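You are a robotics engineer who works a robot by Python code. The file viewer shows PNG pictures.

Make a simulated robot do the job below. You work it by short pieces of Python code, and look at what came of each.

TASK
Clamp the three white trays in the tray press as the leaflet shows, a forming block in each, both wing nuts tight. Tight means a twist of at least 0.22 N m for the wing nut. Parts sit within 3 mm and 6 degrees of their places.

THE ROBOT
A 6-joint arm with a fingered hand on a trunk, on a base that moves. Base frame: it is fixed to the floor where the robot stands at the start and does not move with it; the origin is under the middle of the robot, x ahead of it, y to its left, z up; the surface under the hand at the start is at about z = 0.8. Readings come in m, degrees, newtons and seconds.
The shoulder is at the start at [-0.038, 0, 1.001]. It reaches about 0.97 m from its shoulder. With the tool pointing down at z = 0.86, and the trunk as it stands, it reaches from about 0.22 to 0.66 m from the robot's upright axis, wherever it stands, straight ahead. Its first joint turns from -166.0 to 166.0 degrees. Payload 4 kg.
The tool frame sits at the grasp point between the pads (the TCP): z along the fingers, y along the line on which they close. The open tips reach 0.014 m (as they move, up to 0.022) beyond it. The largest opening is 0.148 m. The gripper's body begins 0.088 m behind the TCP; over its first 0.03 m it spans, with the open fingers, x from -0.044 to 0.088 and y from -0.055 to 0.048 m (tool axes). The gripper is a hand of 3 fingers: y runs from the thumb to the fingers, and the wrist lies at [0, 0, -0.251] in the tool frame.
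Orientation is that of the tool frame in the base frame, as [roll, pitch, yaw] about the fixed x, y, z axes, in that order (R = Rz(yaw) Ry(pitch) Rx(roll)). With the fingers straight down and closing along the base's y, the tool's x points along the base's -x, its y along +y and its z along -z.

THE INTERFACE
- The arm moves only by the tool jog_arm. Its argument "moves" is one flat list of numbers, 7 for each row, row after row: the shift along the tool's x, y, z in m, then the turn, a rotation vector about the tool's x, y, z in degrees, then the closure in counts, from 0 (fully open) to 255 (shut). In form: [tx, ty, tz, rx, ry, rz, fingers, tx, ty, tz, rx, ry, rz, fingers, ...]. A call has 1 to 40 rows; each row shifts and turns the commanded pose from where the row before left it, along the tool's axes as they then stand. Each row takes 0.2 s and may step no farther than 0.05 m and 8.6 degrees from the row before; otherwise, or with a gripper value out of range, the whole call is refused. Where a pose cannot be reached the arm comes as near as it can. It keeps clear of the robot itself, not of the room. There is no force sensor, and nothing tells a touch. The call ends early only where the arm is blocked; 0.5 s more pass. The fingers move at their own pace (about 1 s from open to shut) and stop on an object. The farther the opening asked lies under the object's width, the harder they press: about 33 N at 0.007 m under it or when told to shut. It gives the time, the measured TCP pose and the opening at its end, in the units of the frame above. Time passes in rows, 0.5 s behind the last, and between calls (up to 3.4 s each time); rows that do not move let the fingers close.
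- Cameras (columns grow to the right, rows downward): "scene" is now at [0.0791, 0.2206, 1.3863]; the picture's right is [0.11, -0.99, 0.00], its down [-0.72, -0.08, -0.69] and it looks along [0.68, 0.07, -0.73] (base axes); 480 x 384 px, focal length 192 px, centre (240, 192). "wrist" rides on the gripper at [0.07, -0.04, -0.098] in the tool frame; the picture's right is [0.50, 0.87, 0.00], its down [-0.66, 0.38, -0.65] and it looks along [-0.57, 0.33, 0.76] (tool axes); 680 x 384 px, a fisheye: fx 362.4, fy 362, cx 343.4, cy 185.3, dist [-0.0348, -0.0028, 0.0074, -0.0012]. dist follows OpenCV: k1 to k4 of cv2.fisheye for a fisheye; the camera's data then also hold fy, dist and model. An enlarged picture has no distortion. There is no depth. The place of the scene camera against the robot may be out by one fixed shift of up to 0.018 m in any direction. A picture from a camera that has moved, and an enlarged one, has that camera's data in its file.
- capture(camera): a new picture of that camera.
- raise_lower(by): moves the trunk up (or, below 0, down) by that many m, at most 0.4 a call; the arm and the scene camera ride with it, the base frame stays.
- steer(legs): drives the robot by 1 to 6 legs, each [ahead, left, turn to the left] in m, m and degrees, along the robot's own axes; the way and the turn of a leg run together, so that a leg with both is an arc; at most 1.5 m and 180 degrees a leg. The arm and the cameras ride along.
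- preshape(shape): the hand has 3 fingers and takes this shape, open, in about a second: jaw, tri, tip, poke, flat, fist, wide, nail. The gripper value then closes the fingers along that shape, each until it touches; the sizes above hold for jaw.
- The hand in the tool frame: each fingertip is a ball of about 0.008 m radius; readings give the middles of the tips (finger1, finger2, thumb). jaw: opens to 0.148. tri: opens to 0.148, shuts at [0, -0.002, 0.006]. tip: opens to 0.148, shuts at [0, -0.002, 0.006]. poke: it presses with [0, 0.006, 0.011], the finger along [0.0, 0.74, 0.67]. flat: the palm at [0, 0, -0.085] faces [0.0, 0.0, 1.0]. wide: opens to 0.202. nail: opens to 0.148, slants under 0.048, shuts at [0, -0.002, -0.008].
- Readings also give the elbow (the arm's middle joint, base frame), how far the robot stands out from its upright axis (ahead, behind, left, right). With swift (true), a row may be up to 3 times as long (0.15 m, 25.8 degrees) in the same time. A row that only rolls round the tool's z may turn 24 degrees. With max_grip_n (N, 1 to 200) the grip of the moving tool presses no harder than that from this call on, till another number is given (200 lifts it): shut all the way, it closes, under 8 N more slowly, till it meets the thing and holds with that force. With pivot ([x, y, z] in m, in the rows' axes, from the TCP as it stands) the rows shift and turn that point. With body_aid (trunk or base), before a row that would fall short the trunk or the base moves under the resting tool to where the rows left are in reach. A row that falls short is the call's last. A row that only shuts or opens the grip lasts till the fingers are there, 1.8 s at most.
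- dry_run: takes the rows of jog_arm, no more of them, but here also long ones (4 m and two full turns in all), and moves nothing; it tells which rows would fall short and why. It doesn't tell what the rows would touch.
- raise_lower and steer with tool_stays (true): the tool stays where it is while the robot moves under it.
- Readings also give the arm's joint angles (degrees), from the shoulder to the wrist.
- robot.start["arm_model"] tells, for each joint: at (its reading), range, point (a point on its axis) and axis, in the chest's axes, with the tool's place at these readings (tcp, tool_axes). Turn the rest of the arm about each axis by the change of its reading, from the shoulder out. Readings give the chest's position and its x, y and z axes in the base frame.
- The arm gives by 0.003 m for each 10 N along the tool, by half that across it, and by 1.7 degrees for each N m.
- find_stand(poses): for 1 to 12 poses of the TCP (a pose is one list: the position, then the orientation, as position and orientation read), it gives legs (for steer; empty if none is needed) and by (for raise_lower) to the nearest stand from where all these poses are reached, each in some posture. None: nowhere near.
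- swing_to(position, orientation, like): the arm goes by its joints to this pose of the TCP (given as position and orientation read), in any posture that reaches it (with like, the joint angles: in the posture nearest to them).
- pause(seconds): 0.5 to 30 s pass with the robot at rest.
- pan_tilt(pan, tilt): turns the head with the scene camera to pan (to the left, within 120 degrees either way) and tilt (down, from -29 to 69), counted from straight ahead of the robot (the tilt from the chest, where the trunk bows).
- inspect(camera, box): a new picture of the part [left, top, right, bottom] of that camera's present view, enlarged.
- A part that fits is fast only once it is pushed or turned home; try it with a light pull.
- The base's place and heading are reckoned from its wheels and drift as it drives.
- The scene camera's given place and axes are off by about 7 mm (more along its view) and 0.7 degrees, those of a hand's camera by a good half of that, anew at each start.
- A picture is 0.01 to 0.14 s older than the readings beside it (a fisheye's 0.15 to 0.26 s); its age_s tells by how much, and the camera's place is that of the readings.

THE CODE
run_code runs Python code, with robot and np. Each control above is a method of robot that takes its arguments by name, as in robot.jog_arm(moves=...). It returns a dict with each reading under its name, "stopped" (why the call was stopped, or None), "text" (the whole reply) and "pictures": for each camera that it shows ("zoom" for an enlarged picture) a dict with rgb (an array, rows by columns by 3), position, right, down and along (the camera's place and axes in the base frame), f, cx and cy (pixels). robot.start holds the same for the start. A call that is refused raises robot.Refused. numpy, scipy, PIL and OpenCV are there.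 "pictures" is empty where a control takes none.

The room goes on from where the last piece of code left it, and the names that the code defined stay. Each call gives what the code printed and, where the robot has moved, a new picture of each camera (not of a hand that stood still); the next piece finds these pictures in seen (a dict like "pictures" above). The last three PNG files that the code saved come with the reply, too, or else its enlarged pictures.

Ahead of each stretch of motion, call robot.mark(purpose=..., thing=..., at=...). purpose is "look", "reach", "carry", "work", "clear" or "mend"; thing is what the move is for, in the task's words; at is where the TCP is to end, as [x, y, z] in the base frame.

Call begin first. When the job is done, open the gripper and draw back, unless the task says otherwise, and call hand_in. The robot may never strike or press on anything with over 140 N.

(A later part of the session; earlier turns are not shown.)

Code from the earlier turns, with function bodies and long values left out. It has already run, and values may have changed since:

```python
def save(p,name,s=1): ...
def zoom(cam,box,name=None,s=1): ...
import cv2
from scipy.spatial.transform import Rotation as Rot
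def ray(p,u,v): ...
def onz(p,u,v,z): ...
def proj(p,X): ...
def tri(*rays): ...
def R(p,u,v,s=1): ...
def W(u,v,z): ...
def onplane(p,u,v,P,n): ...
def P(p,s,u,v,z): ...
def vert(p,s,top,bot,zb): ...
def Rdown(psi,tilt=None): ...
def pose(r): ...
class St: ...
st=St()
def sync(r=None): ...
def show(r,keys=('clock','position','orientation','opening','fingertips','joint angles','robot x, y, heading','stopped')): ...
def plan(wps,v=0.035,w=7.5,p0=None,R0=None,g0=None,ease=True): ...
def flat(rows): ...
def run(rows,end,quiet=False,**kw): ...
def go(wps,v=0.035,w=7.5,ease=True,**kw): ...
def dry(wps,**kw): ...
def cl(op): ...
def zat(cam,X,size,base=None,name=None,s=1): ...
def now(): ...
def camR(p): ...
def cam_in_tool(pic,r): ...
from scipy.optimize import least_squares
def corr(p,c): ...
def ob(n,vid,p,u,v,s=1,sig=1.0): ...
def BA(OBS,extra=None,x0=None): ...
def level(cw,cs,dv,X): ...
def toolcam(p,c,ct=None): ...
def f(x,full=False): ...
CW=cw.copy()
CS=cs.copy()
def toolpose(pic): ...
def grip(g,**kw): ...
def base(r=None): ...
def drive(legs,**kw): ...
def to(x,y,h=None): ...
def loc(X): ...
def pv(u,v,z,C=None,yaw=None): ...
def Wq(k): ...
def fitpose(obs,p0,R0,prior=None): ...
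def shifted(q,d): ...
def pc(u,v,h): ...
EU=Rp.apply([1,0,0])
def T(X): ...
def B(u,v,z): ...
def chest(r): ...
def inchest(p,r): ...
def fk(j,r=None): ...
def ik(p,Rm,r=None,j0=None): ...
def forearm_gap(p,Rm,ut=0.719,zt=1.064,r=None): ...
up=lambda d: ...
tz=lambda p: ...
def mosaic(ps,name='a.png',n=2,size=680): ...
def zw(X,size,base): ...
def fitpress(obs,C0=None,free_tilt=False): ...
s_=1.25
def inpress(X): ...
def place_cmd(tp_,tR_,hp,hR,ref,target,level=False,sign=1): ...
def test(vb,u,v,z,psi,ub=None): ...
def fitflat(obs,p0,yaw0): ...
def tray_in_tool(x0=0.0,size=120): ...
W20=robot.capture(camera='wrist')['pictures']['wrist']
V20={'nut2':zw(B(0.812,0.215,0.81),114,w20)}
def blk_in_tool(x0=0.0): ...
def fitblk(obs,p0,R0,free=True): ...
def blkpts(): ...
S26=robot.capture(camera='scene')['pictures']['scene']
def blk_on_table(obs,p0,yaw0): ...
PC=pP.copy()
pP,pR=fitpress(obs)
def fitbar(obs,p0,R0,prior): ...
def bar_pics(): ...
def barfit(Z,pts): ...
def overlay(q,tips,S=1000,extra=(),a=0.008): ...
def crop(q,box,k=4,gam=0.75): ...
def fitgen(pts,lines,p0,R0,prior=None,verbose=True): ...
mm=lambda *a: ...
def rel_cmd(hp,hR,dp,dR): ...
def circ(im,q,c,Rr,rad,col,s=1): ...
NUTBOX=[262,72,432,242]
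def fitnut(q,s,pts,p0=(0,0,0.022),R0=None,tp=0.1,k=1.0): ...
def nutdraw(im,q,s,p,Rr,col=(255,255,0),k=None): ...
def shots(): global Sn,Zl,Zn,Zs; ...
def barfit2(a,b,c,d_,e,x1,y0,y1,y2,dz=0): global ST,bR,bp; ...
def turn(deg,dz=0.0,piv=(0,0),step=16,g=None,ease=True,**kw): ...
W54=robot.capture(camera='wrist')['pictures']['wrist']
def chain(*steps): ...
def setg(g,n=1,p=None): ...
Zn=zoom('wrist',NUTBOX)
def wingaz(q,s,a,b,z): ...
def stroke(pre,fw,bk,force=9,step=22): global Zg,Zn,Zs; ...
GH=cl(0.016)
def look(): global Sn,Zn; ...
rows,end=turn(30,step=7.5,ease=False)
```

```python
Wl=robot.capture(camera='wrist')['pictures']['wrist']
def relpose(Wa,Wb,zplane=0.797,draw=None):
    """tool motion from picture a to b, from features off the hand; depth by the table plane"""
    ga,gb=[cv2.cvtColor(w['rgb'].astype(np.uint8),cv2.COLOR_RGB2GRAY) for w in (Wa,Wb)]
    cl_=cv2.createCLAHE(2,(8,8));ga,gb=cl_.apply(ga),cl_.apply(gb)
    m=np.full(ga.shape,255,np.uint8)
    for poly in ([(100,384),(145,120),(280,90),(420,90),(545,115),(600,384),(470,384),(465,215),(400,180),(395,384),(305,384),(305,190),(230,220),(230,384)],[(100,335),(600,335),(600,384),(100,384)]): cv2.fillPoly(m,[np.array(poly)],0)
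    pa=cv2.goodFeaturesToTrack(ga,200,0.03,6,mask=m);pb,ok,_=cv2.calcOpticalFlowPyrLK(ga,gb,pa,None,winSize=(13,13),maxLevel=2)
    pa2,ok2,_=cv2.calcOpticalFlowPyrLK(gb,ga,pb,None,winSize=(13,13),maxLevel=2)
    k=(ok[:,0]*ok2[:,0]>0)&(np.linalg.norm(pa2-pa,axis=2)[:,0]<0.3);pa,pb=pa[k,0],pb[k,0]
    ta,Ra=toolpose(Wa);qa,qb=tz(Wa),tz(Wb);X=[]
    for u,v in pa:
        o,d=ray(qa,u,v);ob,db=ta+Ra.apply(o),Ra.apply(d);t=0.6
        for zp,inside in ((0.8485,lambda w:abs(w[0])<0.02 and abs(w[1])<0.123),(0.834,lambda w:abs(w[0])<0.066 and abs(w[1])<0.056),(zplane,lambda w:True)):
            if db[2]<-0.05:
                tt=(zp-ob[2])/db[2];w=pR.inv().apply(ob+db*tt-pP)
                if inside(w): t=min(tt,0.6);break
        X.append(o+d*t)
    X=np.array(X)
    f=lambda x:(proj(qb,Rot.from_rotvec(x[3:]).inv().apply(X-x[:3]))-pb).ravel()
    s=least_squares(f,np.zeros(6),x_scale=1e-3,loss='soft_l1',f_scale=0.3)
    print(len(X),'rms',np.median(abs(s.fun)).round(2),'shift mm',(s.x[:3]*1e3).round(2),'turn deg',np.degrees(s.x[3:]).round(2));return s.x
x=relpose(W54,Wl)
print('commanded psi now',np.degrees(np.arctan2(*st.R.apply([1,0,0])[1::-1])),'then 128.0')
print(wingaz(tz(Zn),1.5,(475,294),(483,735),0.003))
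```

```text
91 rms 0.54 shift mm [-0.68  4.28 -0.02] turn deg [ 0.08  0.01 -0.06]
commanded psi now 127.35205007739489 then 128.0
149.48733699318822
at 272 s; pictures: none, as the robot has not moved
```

```python
robot.mark(purpose='work',thing='wing nut',at=[float(x) for x in st.p-up(0.0015)])
rows,end=chain(lambda:turn(-10,step=5,g=cl(0.040),ease=False),lambda:turn(-20,dz=0.0015,step=7,ease=False))
r=run(rows,end)
Zn=zoom('wrist',NUTBOX);Wf=robot.capture(camera='wrist')['pictures']['wrist'];Zf=Zn;psi_f=np.degrees(np.arctan2(*st.R.apply([1,0,0])[1::-1]))
rows,end=chain(setg(cl(0.010),1),lambda:turn(35,step=9,ease=False))
r=run(rows,end,max_grip_n=24);look();mosaic([Zf,Zn],'a.png',size=850)
```

```text
{'clock': 273.9, 'position': [0.4811, 0.6294, 0.8759], 'orientation': [179.9, 0.3, 157.4], 'opening': 0.0418, 'fingertips': [[0.0246, 0.0145, 0.0063], [-0.0251, 0.0141, 0.0056], [-0.0003, -0.0278, 0.0061]], 'joint angles': [-52.5, 47.8, 0.0, 93.0, -5.5, 36.9, -10.1], 'robot x, y, heading': [0.1562, 0.1913, 0.5], 'stopped': None}
  err mm [ 0.1 -1.1  0.4] deg [-0.02 -0.32  0.05] 
{'clock': 276.0, 'position': [0.4803, 0.6299, 0.8738], 'orientation': [-179.8, 0.1, 122.8], 'opening': 0.0182, 'fingertips': [[0.0132, 0.0043, 0.0041], [-0.0055, 0.0112, 0.0019], [0.0001, -0.0136, 0.004]], 'joint angles': [-52.4, 48.0, 0.0, 92.7, -5.1, 37.1, 24.2], 'robot x, y, heading': [0.1563, 0.1913, 0.5], 'stopped': None}
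  err mm [-0.7 -0.6 -1.7] deg [-0.19  0.11  0.45] 
tips r [13.9 12.5 13.6] lateral [-2.9, -6.9, 0.1] j7 24.2
at 276 s; pictures: scene, wrist, b.png, a.png
```

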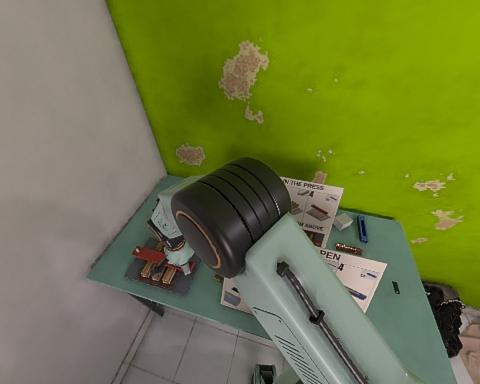

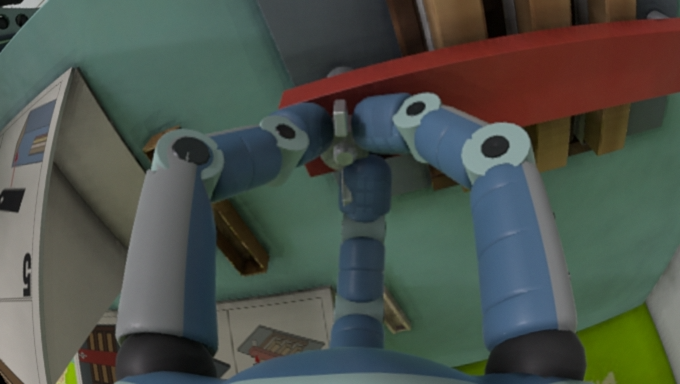

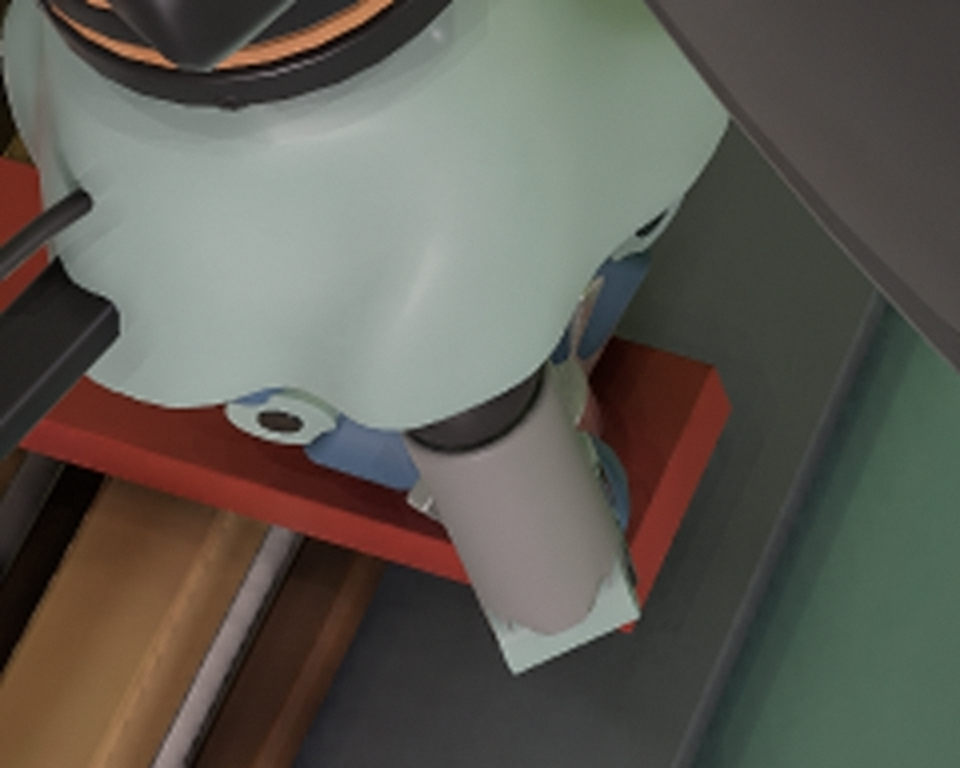

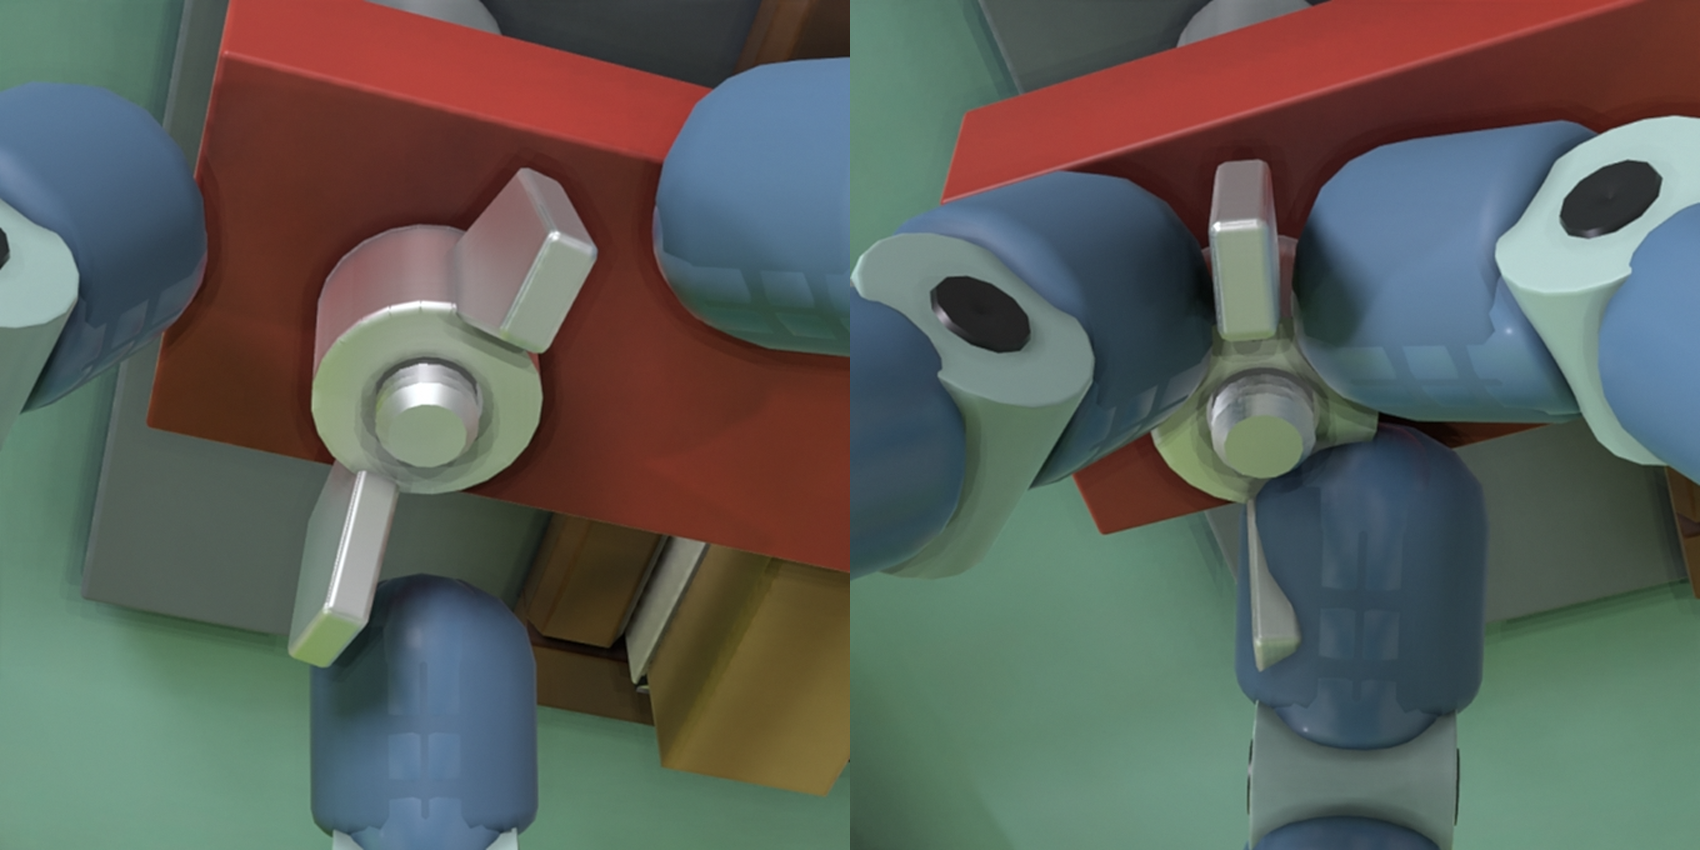

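```python
print(wingaz(tz(Zf),s_,(549,293),(328,638),0.0015),wingaz(tz(Zn),s_,(1246-850,279),(1277-850,655),0.0015))
rows,end=turn(18,step=6,ease=False)
r=run(rows,end);look()
```

```text
176.69530440130217 146.30449491412372
{'clock': 277.1, 'position': [0.4823, 0.6309, 0.8753], 'orientation': [-179.6, 0.2, 104.8], 'opening': 0.0187, 'fingertips': [[0.0112, 0.0054, 0.0026], [-0.0061, 0.0099, 0.0026], [-0.0002, -0.0154, 0.0055]], 'joint angles': [-52.4, 48.1, 0.0, 92.5, -4.8, 37.4, 41.9], 'robot x, y, heading': [0.1562, 0.1913, 0.5], 'stopped': None}
  err mm [ 1.3  0.4 -0.2] deg [-0.29  0.34  0.45] 
tips r [12.4 11.6 15.4] lateral [-0.9, -5.5, -0.2] j7 41.9
at 277 s; pictures: scene, wrist, a.png, b.png
```

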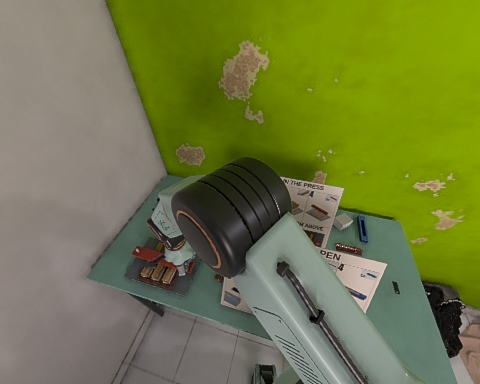

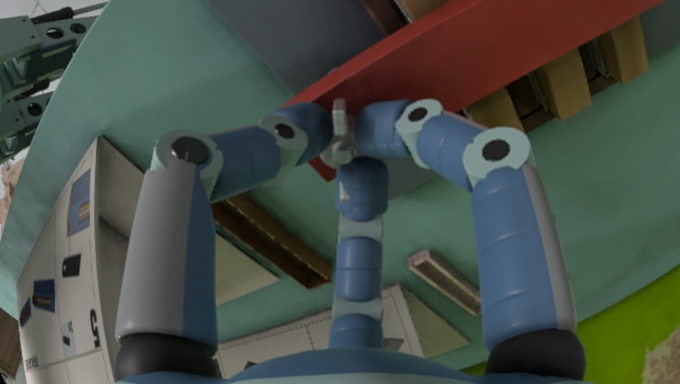

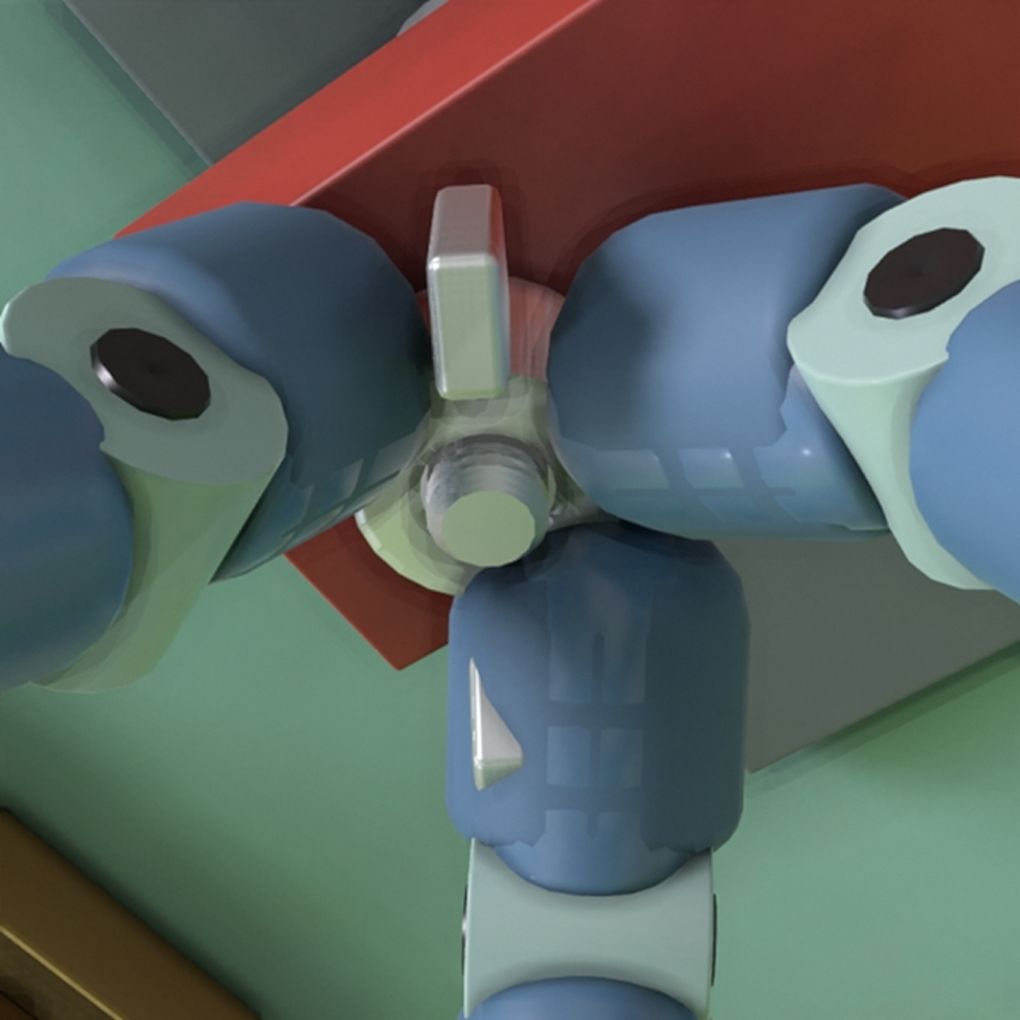

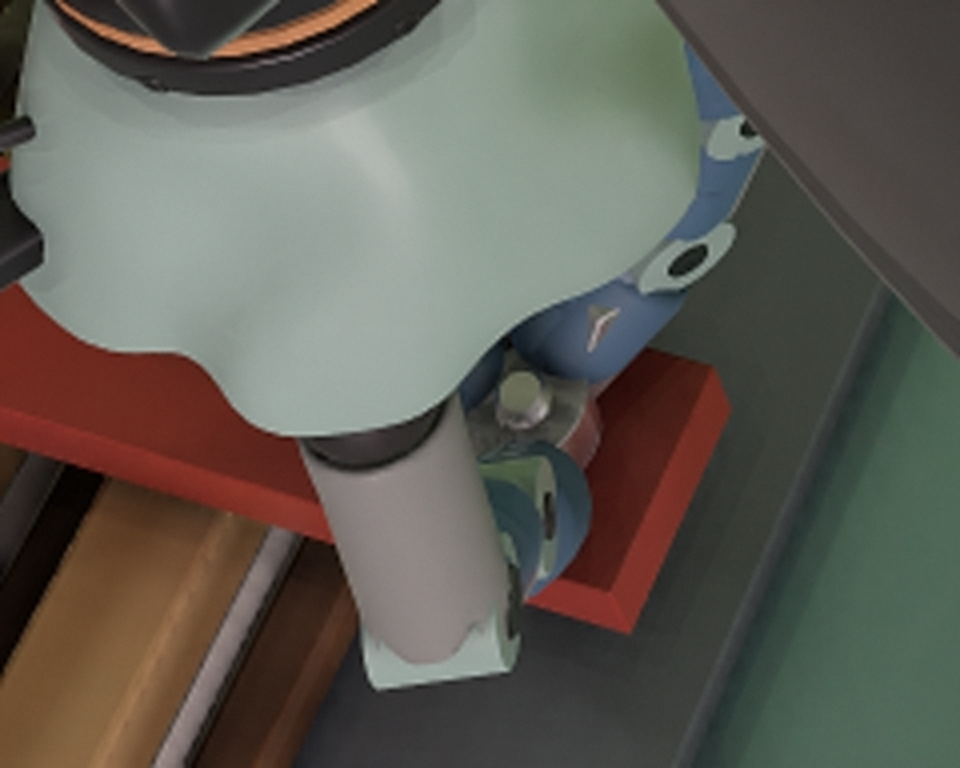

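```python
print(wingaz(tz(Zn),1.5,(468,328),(500,772),0.0015))
rows,end=turn(25,step=6.5,ease=False)
r=run(rows,end);look();Wl=robot.capture(camera='wrist')['pictures']['wrist']
```

```text
146.94053449332972
{'clock': 278.4, 'position': [0.4828, 0.6304, 0.8753], 'orientation': [-179.8, 0.4, 80.4], 'opening': 0.0194, 'fingertips': [[0.0112, 0.0051, 0.0028], [-0.0054, 0.0101, 0.0029], [0.0003, -0.0147, 0.0039]], 'joint angles': [-52.4, 48.1, 0.0, 92.4, -5.1, 37.6, 66.5], 'robot x, y, heading': [0.1562, 0.1912, 0.5], 'stopped': None}
  err mm [ 1.8 -0.1 -0.2] deg [-0.36  0.27  1.05] 
tips r [12.3 11.5 14.7] lateral [-1.2, -6.0, 0.3] j7 66.5
at 278 s; pictures: scene, wrist, a.png, b.png
```

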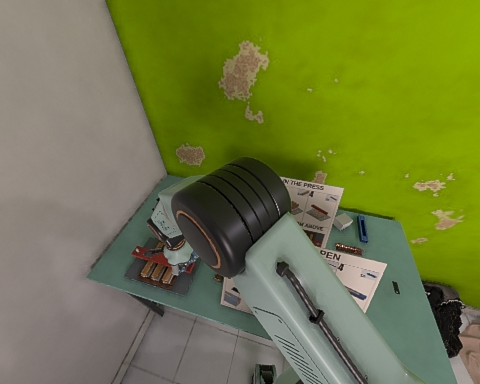

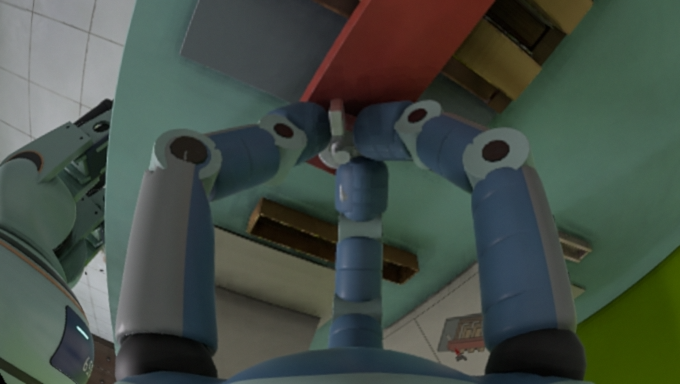

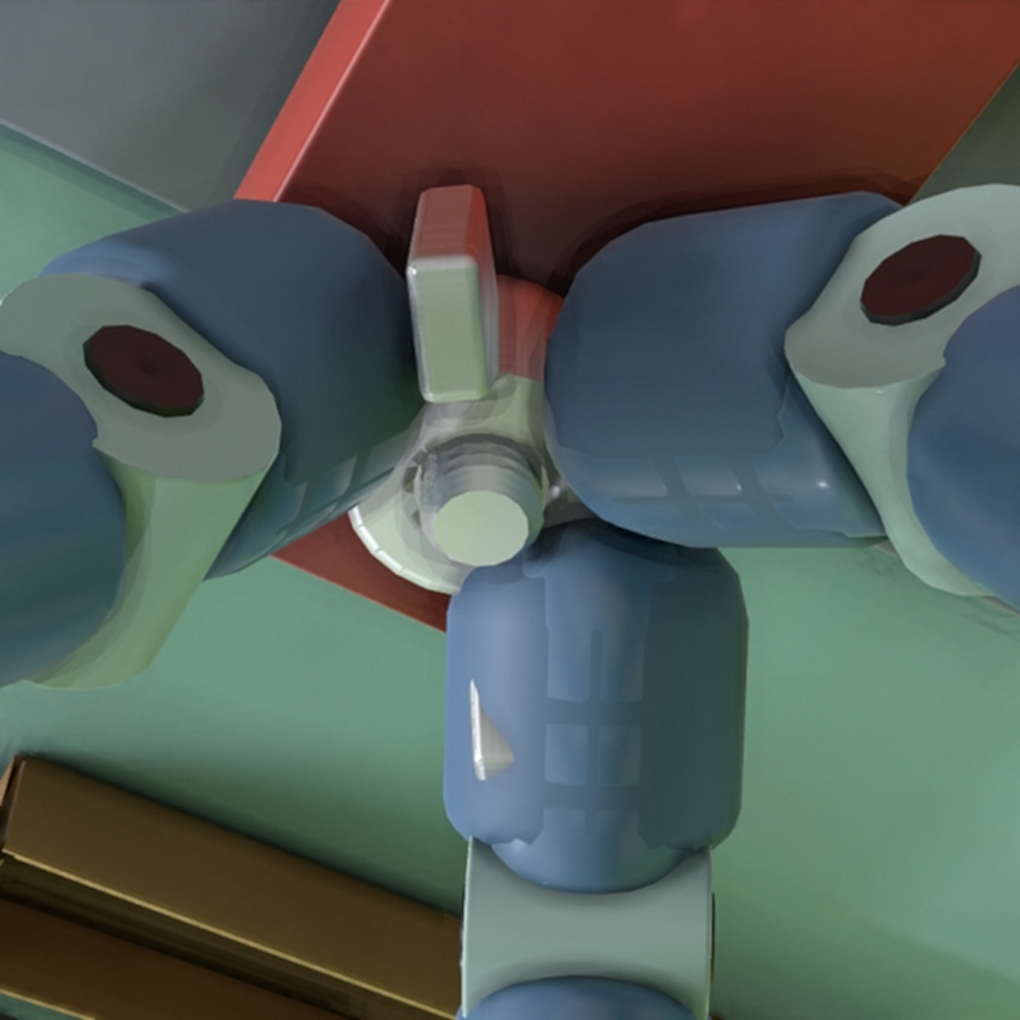

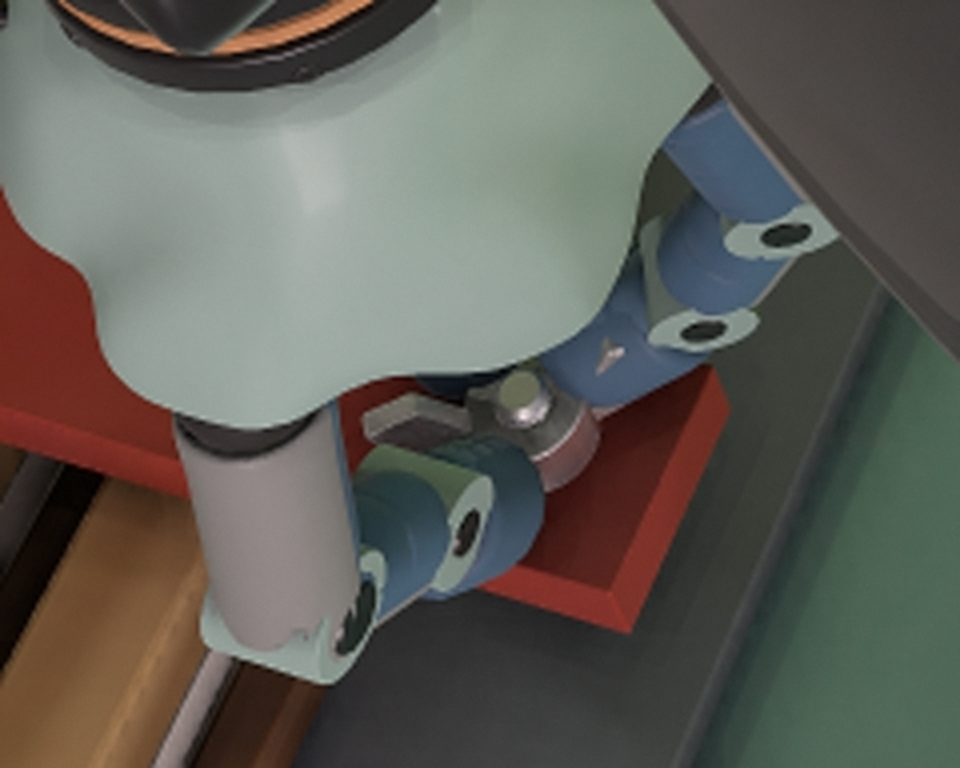

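```python
print(wingaz(tz(Zn),1.5,(449,330),(497,765),0.0015))
ZL=[zoom('wrist',b) for b in ([170,0,370,130],[400,0,620,130],[200,170,440,330])];rl=st.last
robot.mark(purpose='clear',thing='wing nut',at=[float(x) for x in st.p])
r=run([[0,0,0,0,0,0,round(cl(0.054))],[0,0,-0.0001,0,0,0,round(cl(0.054))]][1:]*2,(st.p+up(0.0002),st.R,cl(0.054)))
Wr=robot.capture(camera='wrist')['pictures']['wrist']
ZR=[zoom('wrist',b) for b in ([170,0,370,130],[400,0,620,130],[200,170,440,330])]
x=relpose(Wl,Wr)
look()
```

```text
145.3911333804888
{'clock': 279.9, 'position': [0.4798, 0.6288, 0.876], 'orientation': [-179.9, 0.2, 79.6], 'opening': 0.0532, 'fingertips': [[0.0302, 0.0169, 0.0059], [-0.0309, 0.0179, 0.0067], [-0.0004, -0.0361, 0.0063]], 'joint angles': [-52.4, 47.9, 0.0, 92.8, -5.2, 37.3, 67.5], 'robot x, y, heading': [0.1562, 0.1912, 0.5], 'stopped': None}
  err mm [-1.2 -1.7  0.3] deg [-0.18  0.13  0.25] 
52 rms 0.24 shift mm [-0.7  -1.46 -1.28] turn deg [-0.16  0.09  2.01]
tips r [34.6 35.7 36.1] lateral [-0.5, -0.1, -0.4] j7 67.5
at 280 s; pictures: scene, wrist, a.png, b.png
```

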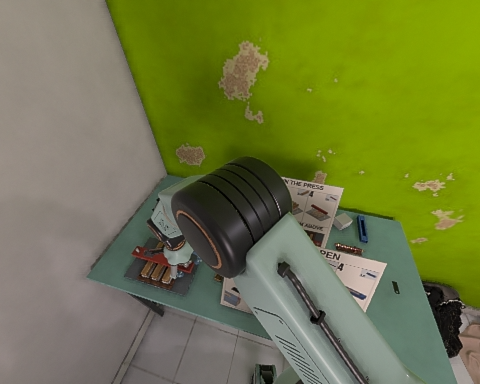

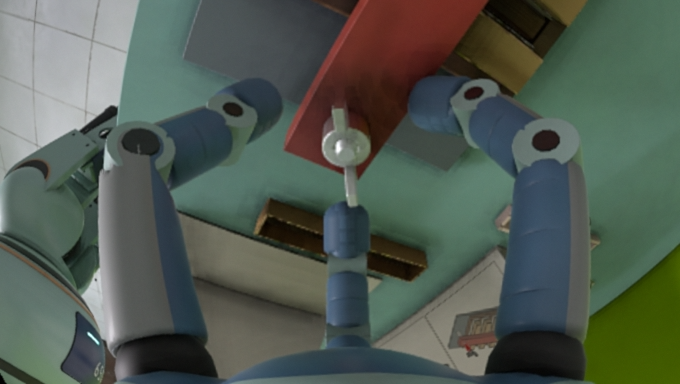

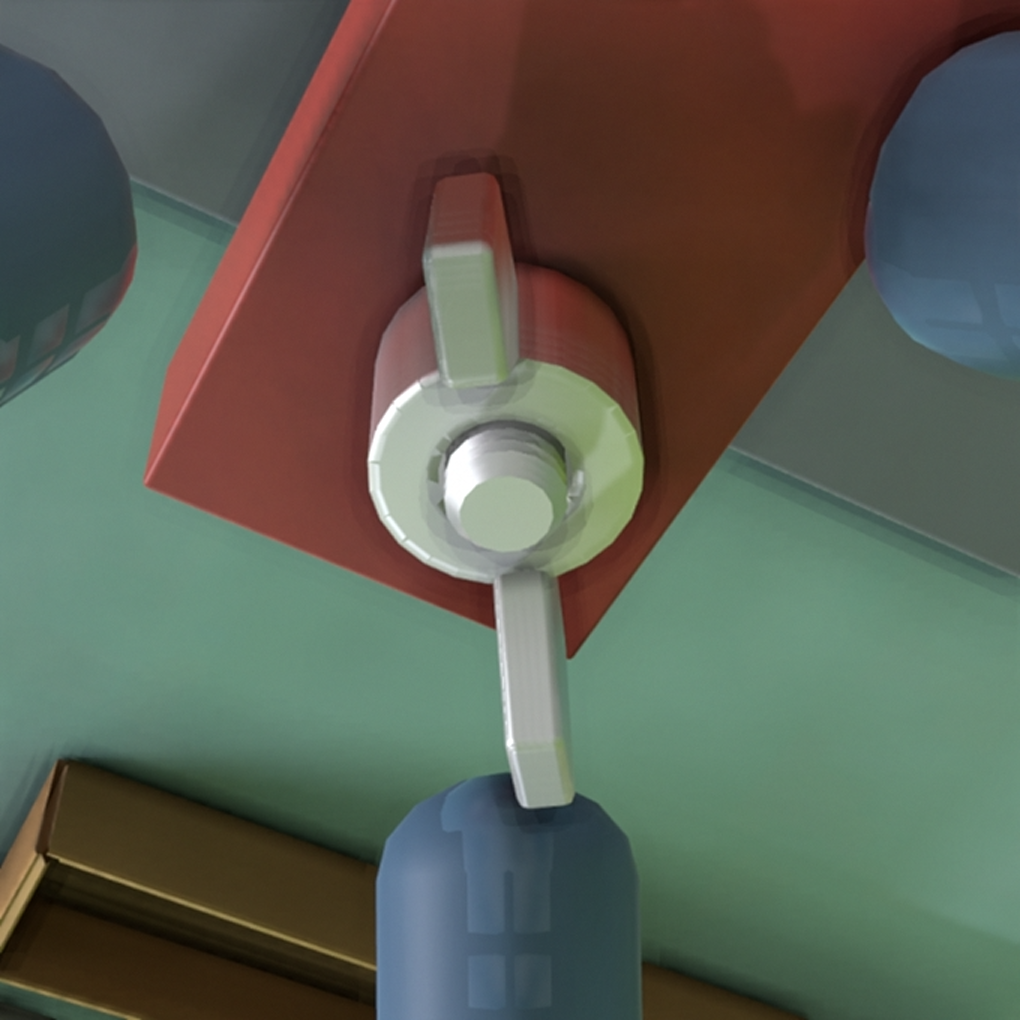

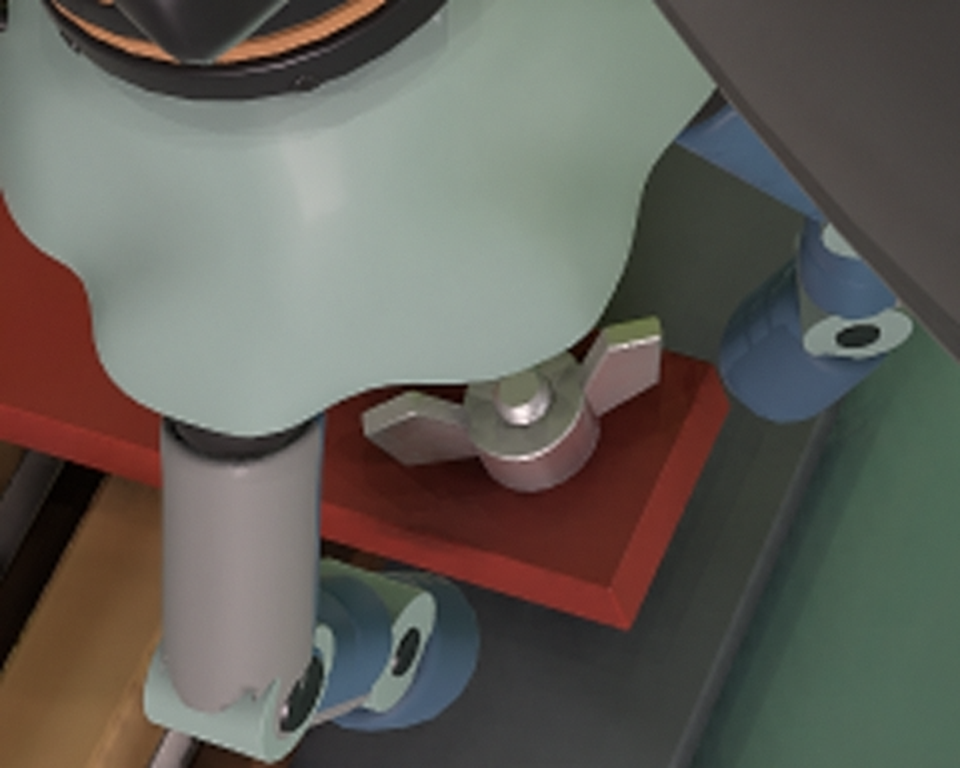

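```python
print(wingaz(tz(Zn),1.5,(467,315),(540,775),0.0025))
def relpose2(As,Bs,zplane=0.797,show=True):
    X=[];obs=[];ims=[]
    for A,Bq in zip(As,Bs):
        ga,gb=[cv2.createCLAHE(2,(8,8)).apply(cv2.cvtColor(w['rgb'].astype(np.uint8),cv2.COLOR_RGB2GRAY)) for w in (A,Bq)]
        qa,qb=tz(A),tz(Bq);wt=tz(Wr);ta,Ra=toolpose(A)
        m=np.full((384,680),255,np.uint8)
        for poly in ([(90,384),(100,120),(230,70),(460,70),(590,115),(610,384),(470,384),(465,215),(400,180),(395,384),(305,384),(305,190),(230,220),(230,384)],[(100,335),(600,335),(600,384),(100,384)]): cv2.fillPoly(m,[np.array(poly)],0)
        pa=cv2.goodFeaturesToTrack(ga,120,0.02,15,blockSize=7);pb,ok,_=cv2.calcOpticalFlowPyrLK(ga,gb,pa,None,winSize=(31,31),maxLevel=4)
        pa2,ok2,_=cv2.calcOpticalFlowPyrLK(gb,ga,pb,None,winSize=(31,31),maxLevel=4)
        k=(ok[:,0]*ok2[:,0]>0)&(np.linalg.norm(pa2-pa,axis=2)[:,0]<0.7);im=A['rgb'].astype(np.uint8).copy()
        for (u,v),p2 in zip(pa[k,0],pb[k,0]):
            o,d=ray(qa,u,v);uu,vv=proj(wt,o+d*0.2)[0]
            if 0<=vv<384 and 0<=uu<680 and not m[int(vv),int(uu)]: continue
            ob,db=ta+Ra.apply(o),Ra.apply(d);t=0.6
            for zp,inside in ((0.8485,lambda w:abs(w[0])<0.02 and abs(w[1])<0.123),(0.834,lambda w:abs(w[0])<0.066 and abs(w[1])<0.056),(zplane+0.008,lambda w:True)):
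                if db[2]<-0.05:
                    tt=(zp-ob[2])/db[2];w=pR.inv().apply(ob+db*tt-pP)
                    if inside(w): t=min(tt,0.6);break
            X.append(o+d*t);obs.append((qb,p2));cv2.line(im,(int(u),int(v)),tuple(int(c) for c in p2),(255,255,0),2)
        ims.append({'rgb':im})
    f=lambda x:np.concatenate([proj(q,Rot.from_rotvec(x[3:]).inv().apply(Xi-x[:3]))[0]-p2 for Xi,(q,p2) in zip(X,obs)])
    s=least_squares(f,np.zeros(6),x_scale=1e-3,loss='cauchy',f_scale=1)
    if show: mosaic(ims,'a.png',n=len(ims),size=600)
    print(len(X),'rms',np.median(abs(s.fun)).round(2),'shift mm',(s.x[:3]*1e3).round(2),'turn deg',np.degrees(s.x[3:]).round(2));return s.x
ZR=[zoom('wrist',b) for b in ([170,0,370,130],[400,0,620,130],[200,170,440,330])]
x=relpose2(ZL,ZR)
```

```text
142.64319898493991
31 rms 0.74 shift mm [-1.05 -1.36 -1.17] turn deg [-0.13  0.13  1.99]
at 280 s; pictures: a.png
```

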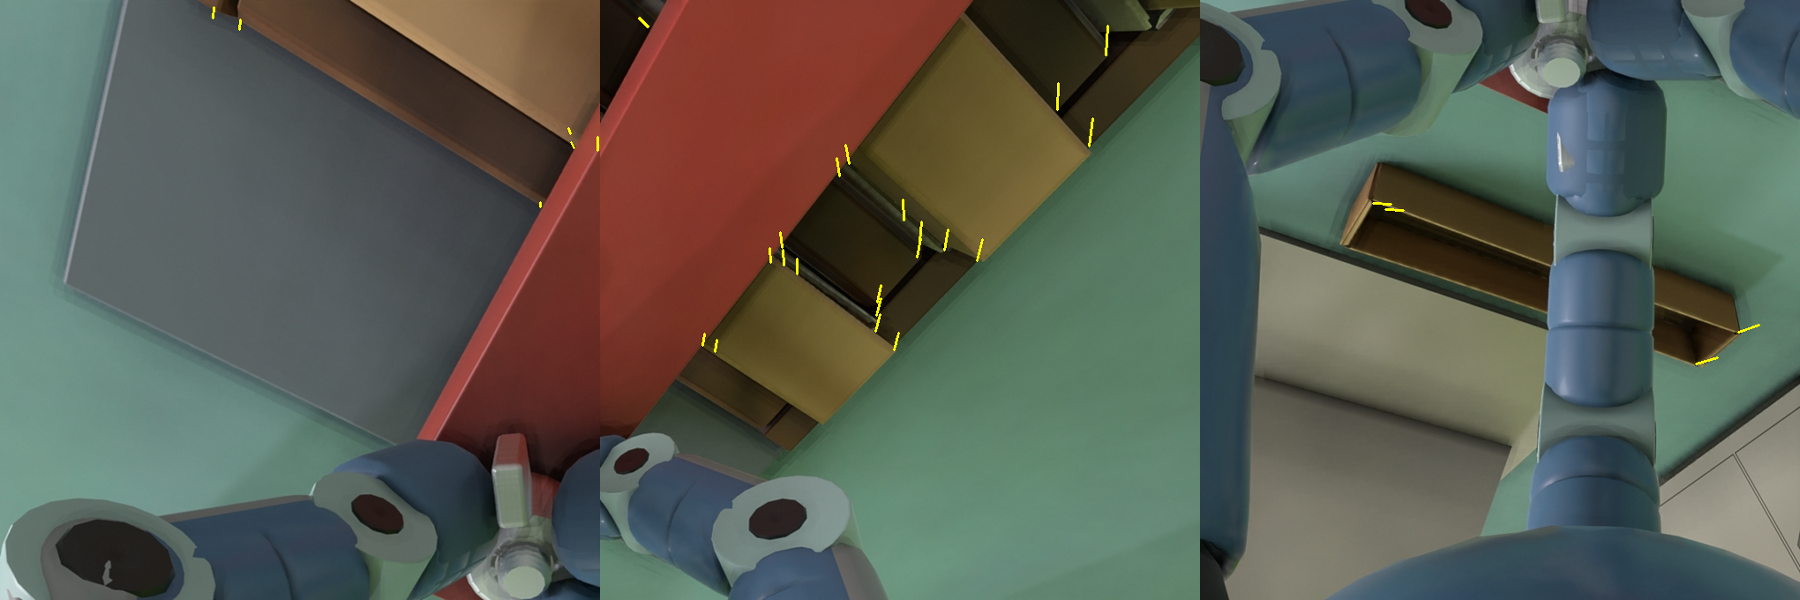

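```python
q=V20['nut2'];s=640/q['rgb'].shape[1]
a=P(q,s,1076-640,270,0.818);b=P(q,s,915-640,359,0.818);c=P(q,s,1008-640,264,0.808)
th2=np.degrees(np.arctan2(*(a-b)[1::-1]));print(a,b,c,T(c),T((a+b)/2),np.linalg.norm(a-b),th2,[(th2+60*k)%360 for k in range(6)])
print(T(np.array(q['position'])))
for u,z in [(0.72,1.12),(0.76,1.11),(0.787,1.09),(0.81,1.045),(0.81,0.95),(0.81,0.86),(0.81,0.816),(0.80,0.816),(0.82,0.816)]:
    j,e=ik(B(u,0.22,z),Rdown(80),j0=[0,50,0,60,0,60,5]);pts_,ax_,_=fk(j,st.last);w=T(pts_[5]);d=T(ax_[4]);n=np.array([-d[2],d[0]]);n/=np.linalg.norm(n)
    print(u,z,j.round(1),round(e,4),round(float(np.array([w[0]-0.719,w[2]-1.064])@n),4),w.round(3))
mosaic([W20 if 'W20' in globals() else q],'a.png',n=1,size=1360)
```

```text
[0.8419 0.1231 0.818 ] [0.8265 0.0926 0.818 ] [0.834  0.1071 0.808 ] [0.8094 0.2278 0.808 ] [0.8095 0.2286 0.818 ] 0.03421541818839117 63.1915171540115 [np.float64(63.1915171540115), np.float64(123.1915171540115), np.float64(183.1915171540115), np.float64(243.1915171540115), np.float64(303.1915171540115), np.float64(3.1915171540114784)]
[0.765  0.4321 0.9685]
0.72 1.12 [ 8.3 33.8  0.  70.6  0.6 71.8  2.1] 0.0 0.2916 [0.72  0.22  1.371]
0.76 1.11 [ 8.3 41.7  0.  57.9  0.6 76.5  2.1] 0.0 0.298 [0.76  0.22  1.361]
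0.787 1.09 [ 8.3 48.4  0.  48.6  0.6 79.1  2.2] 0.0 0.2845 [0.787 0.22  1.341]
0.81 1.045 [ 8.3 55.9  0.  41.5  0.6 78.8  2.2] 0.0 0.2449 [0.81  0.22  1.296]
0.81 0.95 [ 8.2 60.7  0.  47.6  0.6 67.8  2.1] 0.0 0.1609 [0.81  0.22  1.201]
0.81 0.86 [ 8.1 68.7  0.  46.6  0.6 60.9  2.1] 0.0 0.0851 [0.81  0.22  1.111]
0.81 0.816 [ 8.1 73.6  0.  43.8  0.6 58.7  2.1] 0.0 0.0495 [0.81  0.22  1.067]
0.8 0.816 [ 8.1 71.2  0.  49.1  0.7 55.8  2.1] 0.0 0.0477 [0.8   0.22  1.067]
0.82 0.816 [ 8.1 76.6  0.  37.4  0.6 62.2  2.2] 0.0 0.0495 [0.82  0.22  1.067]
at 280 s; pictures: a.png
```

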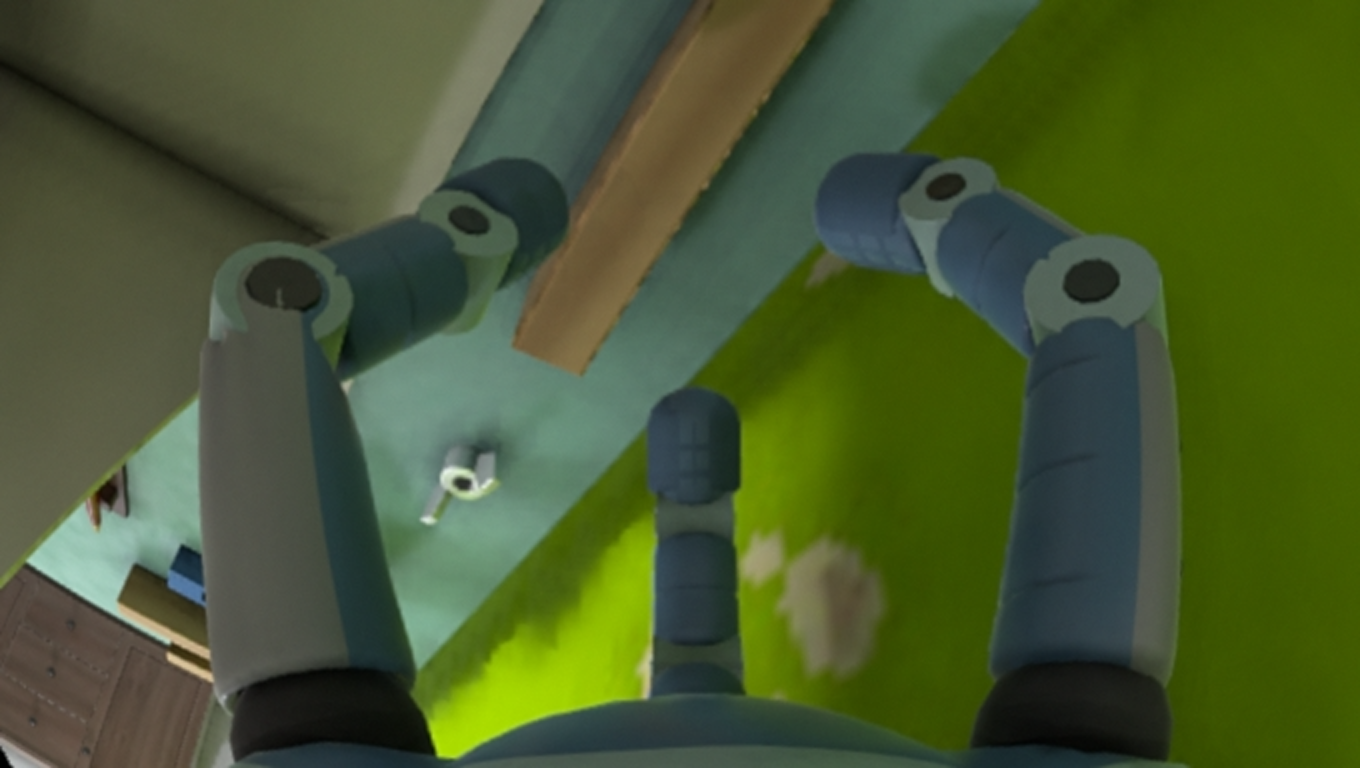

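```python
robot.mark(purpose='clear',thing='wing nut',at=[float(x) for x in st.p+up(0.05)])
go([(st.p+up(0.05),None,st.g,0.022)])
Sq=zat('scene',PC+up(0.03),84,corr(S26,CS),'c.png',2)
N2=np.array([c[0],c[1],0.808]);R2=Rdown(66);g2=cl(0.048);ph=np.array([N2[0],N2[1],0.872])-0.003*np.array([*EU[:2],0])
wps=[(B(0.41,0.68,1.07),Rdown(78),g2),(B(0.52,0.58,1.135),Rdown(75),g2),(B(0.69,0.30,1.135),Rdown(68),g2),(B(0.76,0.235,1.112),R2,g2),(B(0.787,0.228,1.09),R2,g2,0.03),(B(0.807,0.228,1.045),R2,g2,0.03),(ph,R2,g2,0.03)]
rows,end=plan(wps,v=0.045);t=robot.dry_run(moves=flat(rows))['text'];print(len(rows),t)
assert t.startswith('every')
robot.mark(purpose='reach',thing='wing nut',at=[float(x) for x in ph])
r=run(rows,end)
W60=robot.capture(camera='wrist')['pictures']['wrist']
Zn=zw(N2,114,corr(W60,CW));mosaic([Zn],'a.png',n=1,size=1020);mosaic([W60],'b.png',n=1,size=1360)
```

```text
{'clock': 281.1, 'position': [0.4804, 0.6301, 0.9259], 'orientation': [-179.9, 0.2, 79.6], 'opening': 0.0531, 'fingertips': [[0.0302, 0.0169, 0.0059], [-0.0301, 0.0173, 0.0057], [-0.0004, -0.0361, 0.0063]], 'joint angles': [-52.6, 42.5, 0.0, 93.2, -4.6, 42.3, 67.0], 'robot x, y, heading': [0.1562, 0.1912, 0.5], 'stopped': None}
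  err mm [-0.6 -0.4  0.2] deg [-0.18  0.13  0.25] 
26 every row is in reach
fingertips at the last pose, as now bent (base frame): [[0.858, 0.128, 0.866], [0.835, 0.073, 0.866], [0.799, 0.122, 0.866]]
{'clock': 286.8, 'position': [0.8319, 0.108, 0.8717], 'orientation': [-180.0, -0.1, 66.0], 'opening': 0.0468, 'fingertips': [[0.0266, 0.016, 0.0064], [-0.027, 0.0158, 0.0059], [-0.0002, -0.0316, 0.0066]], 'joint angles': [7.5, 66.8, 0.0, 48.6, 0.7, 60.8, 16.7], 'robot x, y, heading': [0.1562, 0.1912, 0.5], 'stopped': None}
  err mm [ 0.9  0.4 -0.3] deg [ 0.09 -0.04 -0.  ]
at 287 s; pictures: scene, wrist, c.png, a.png, b.png
```

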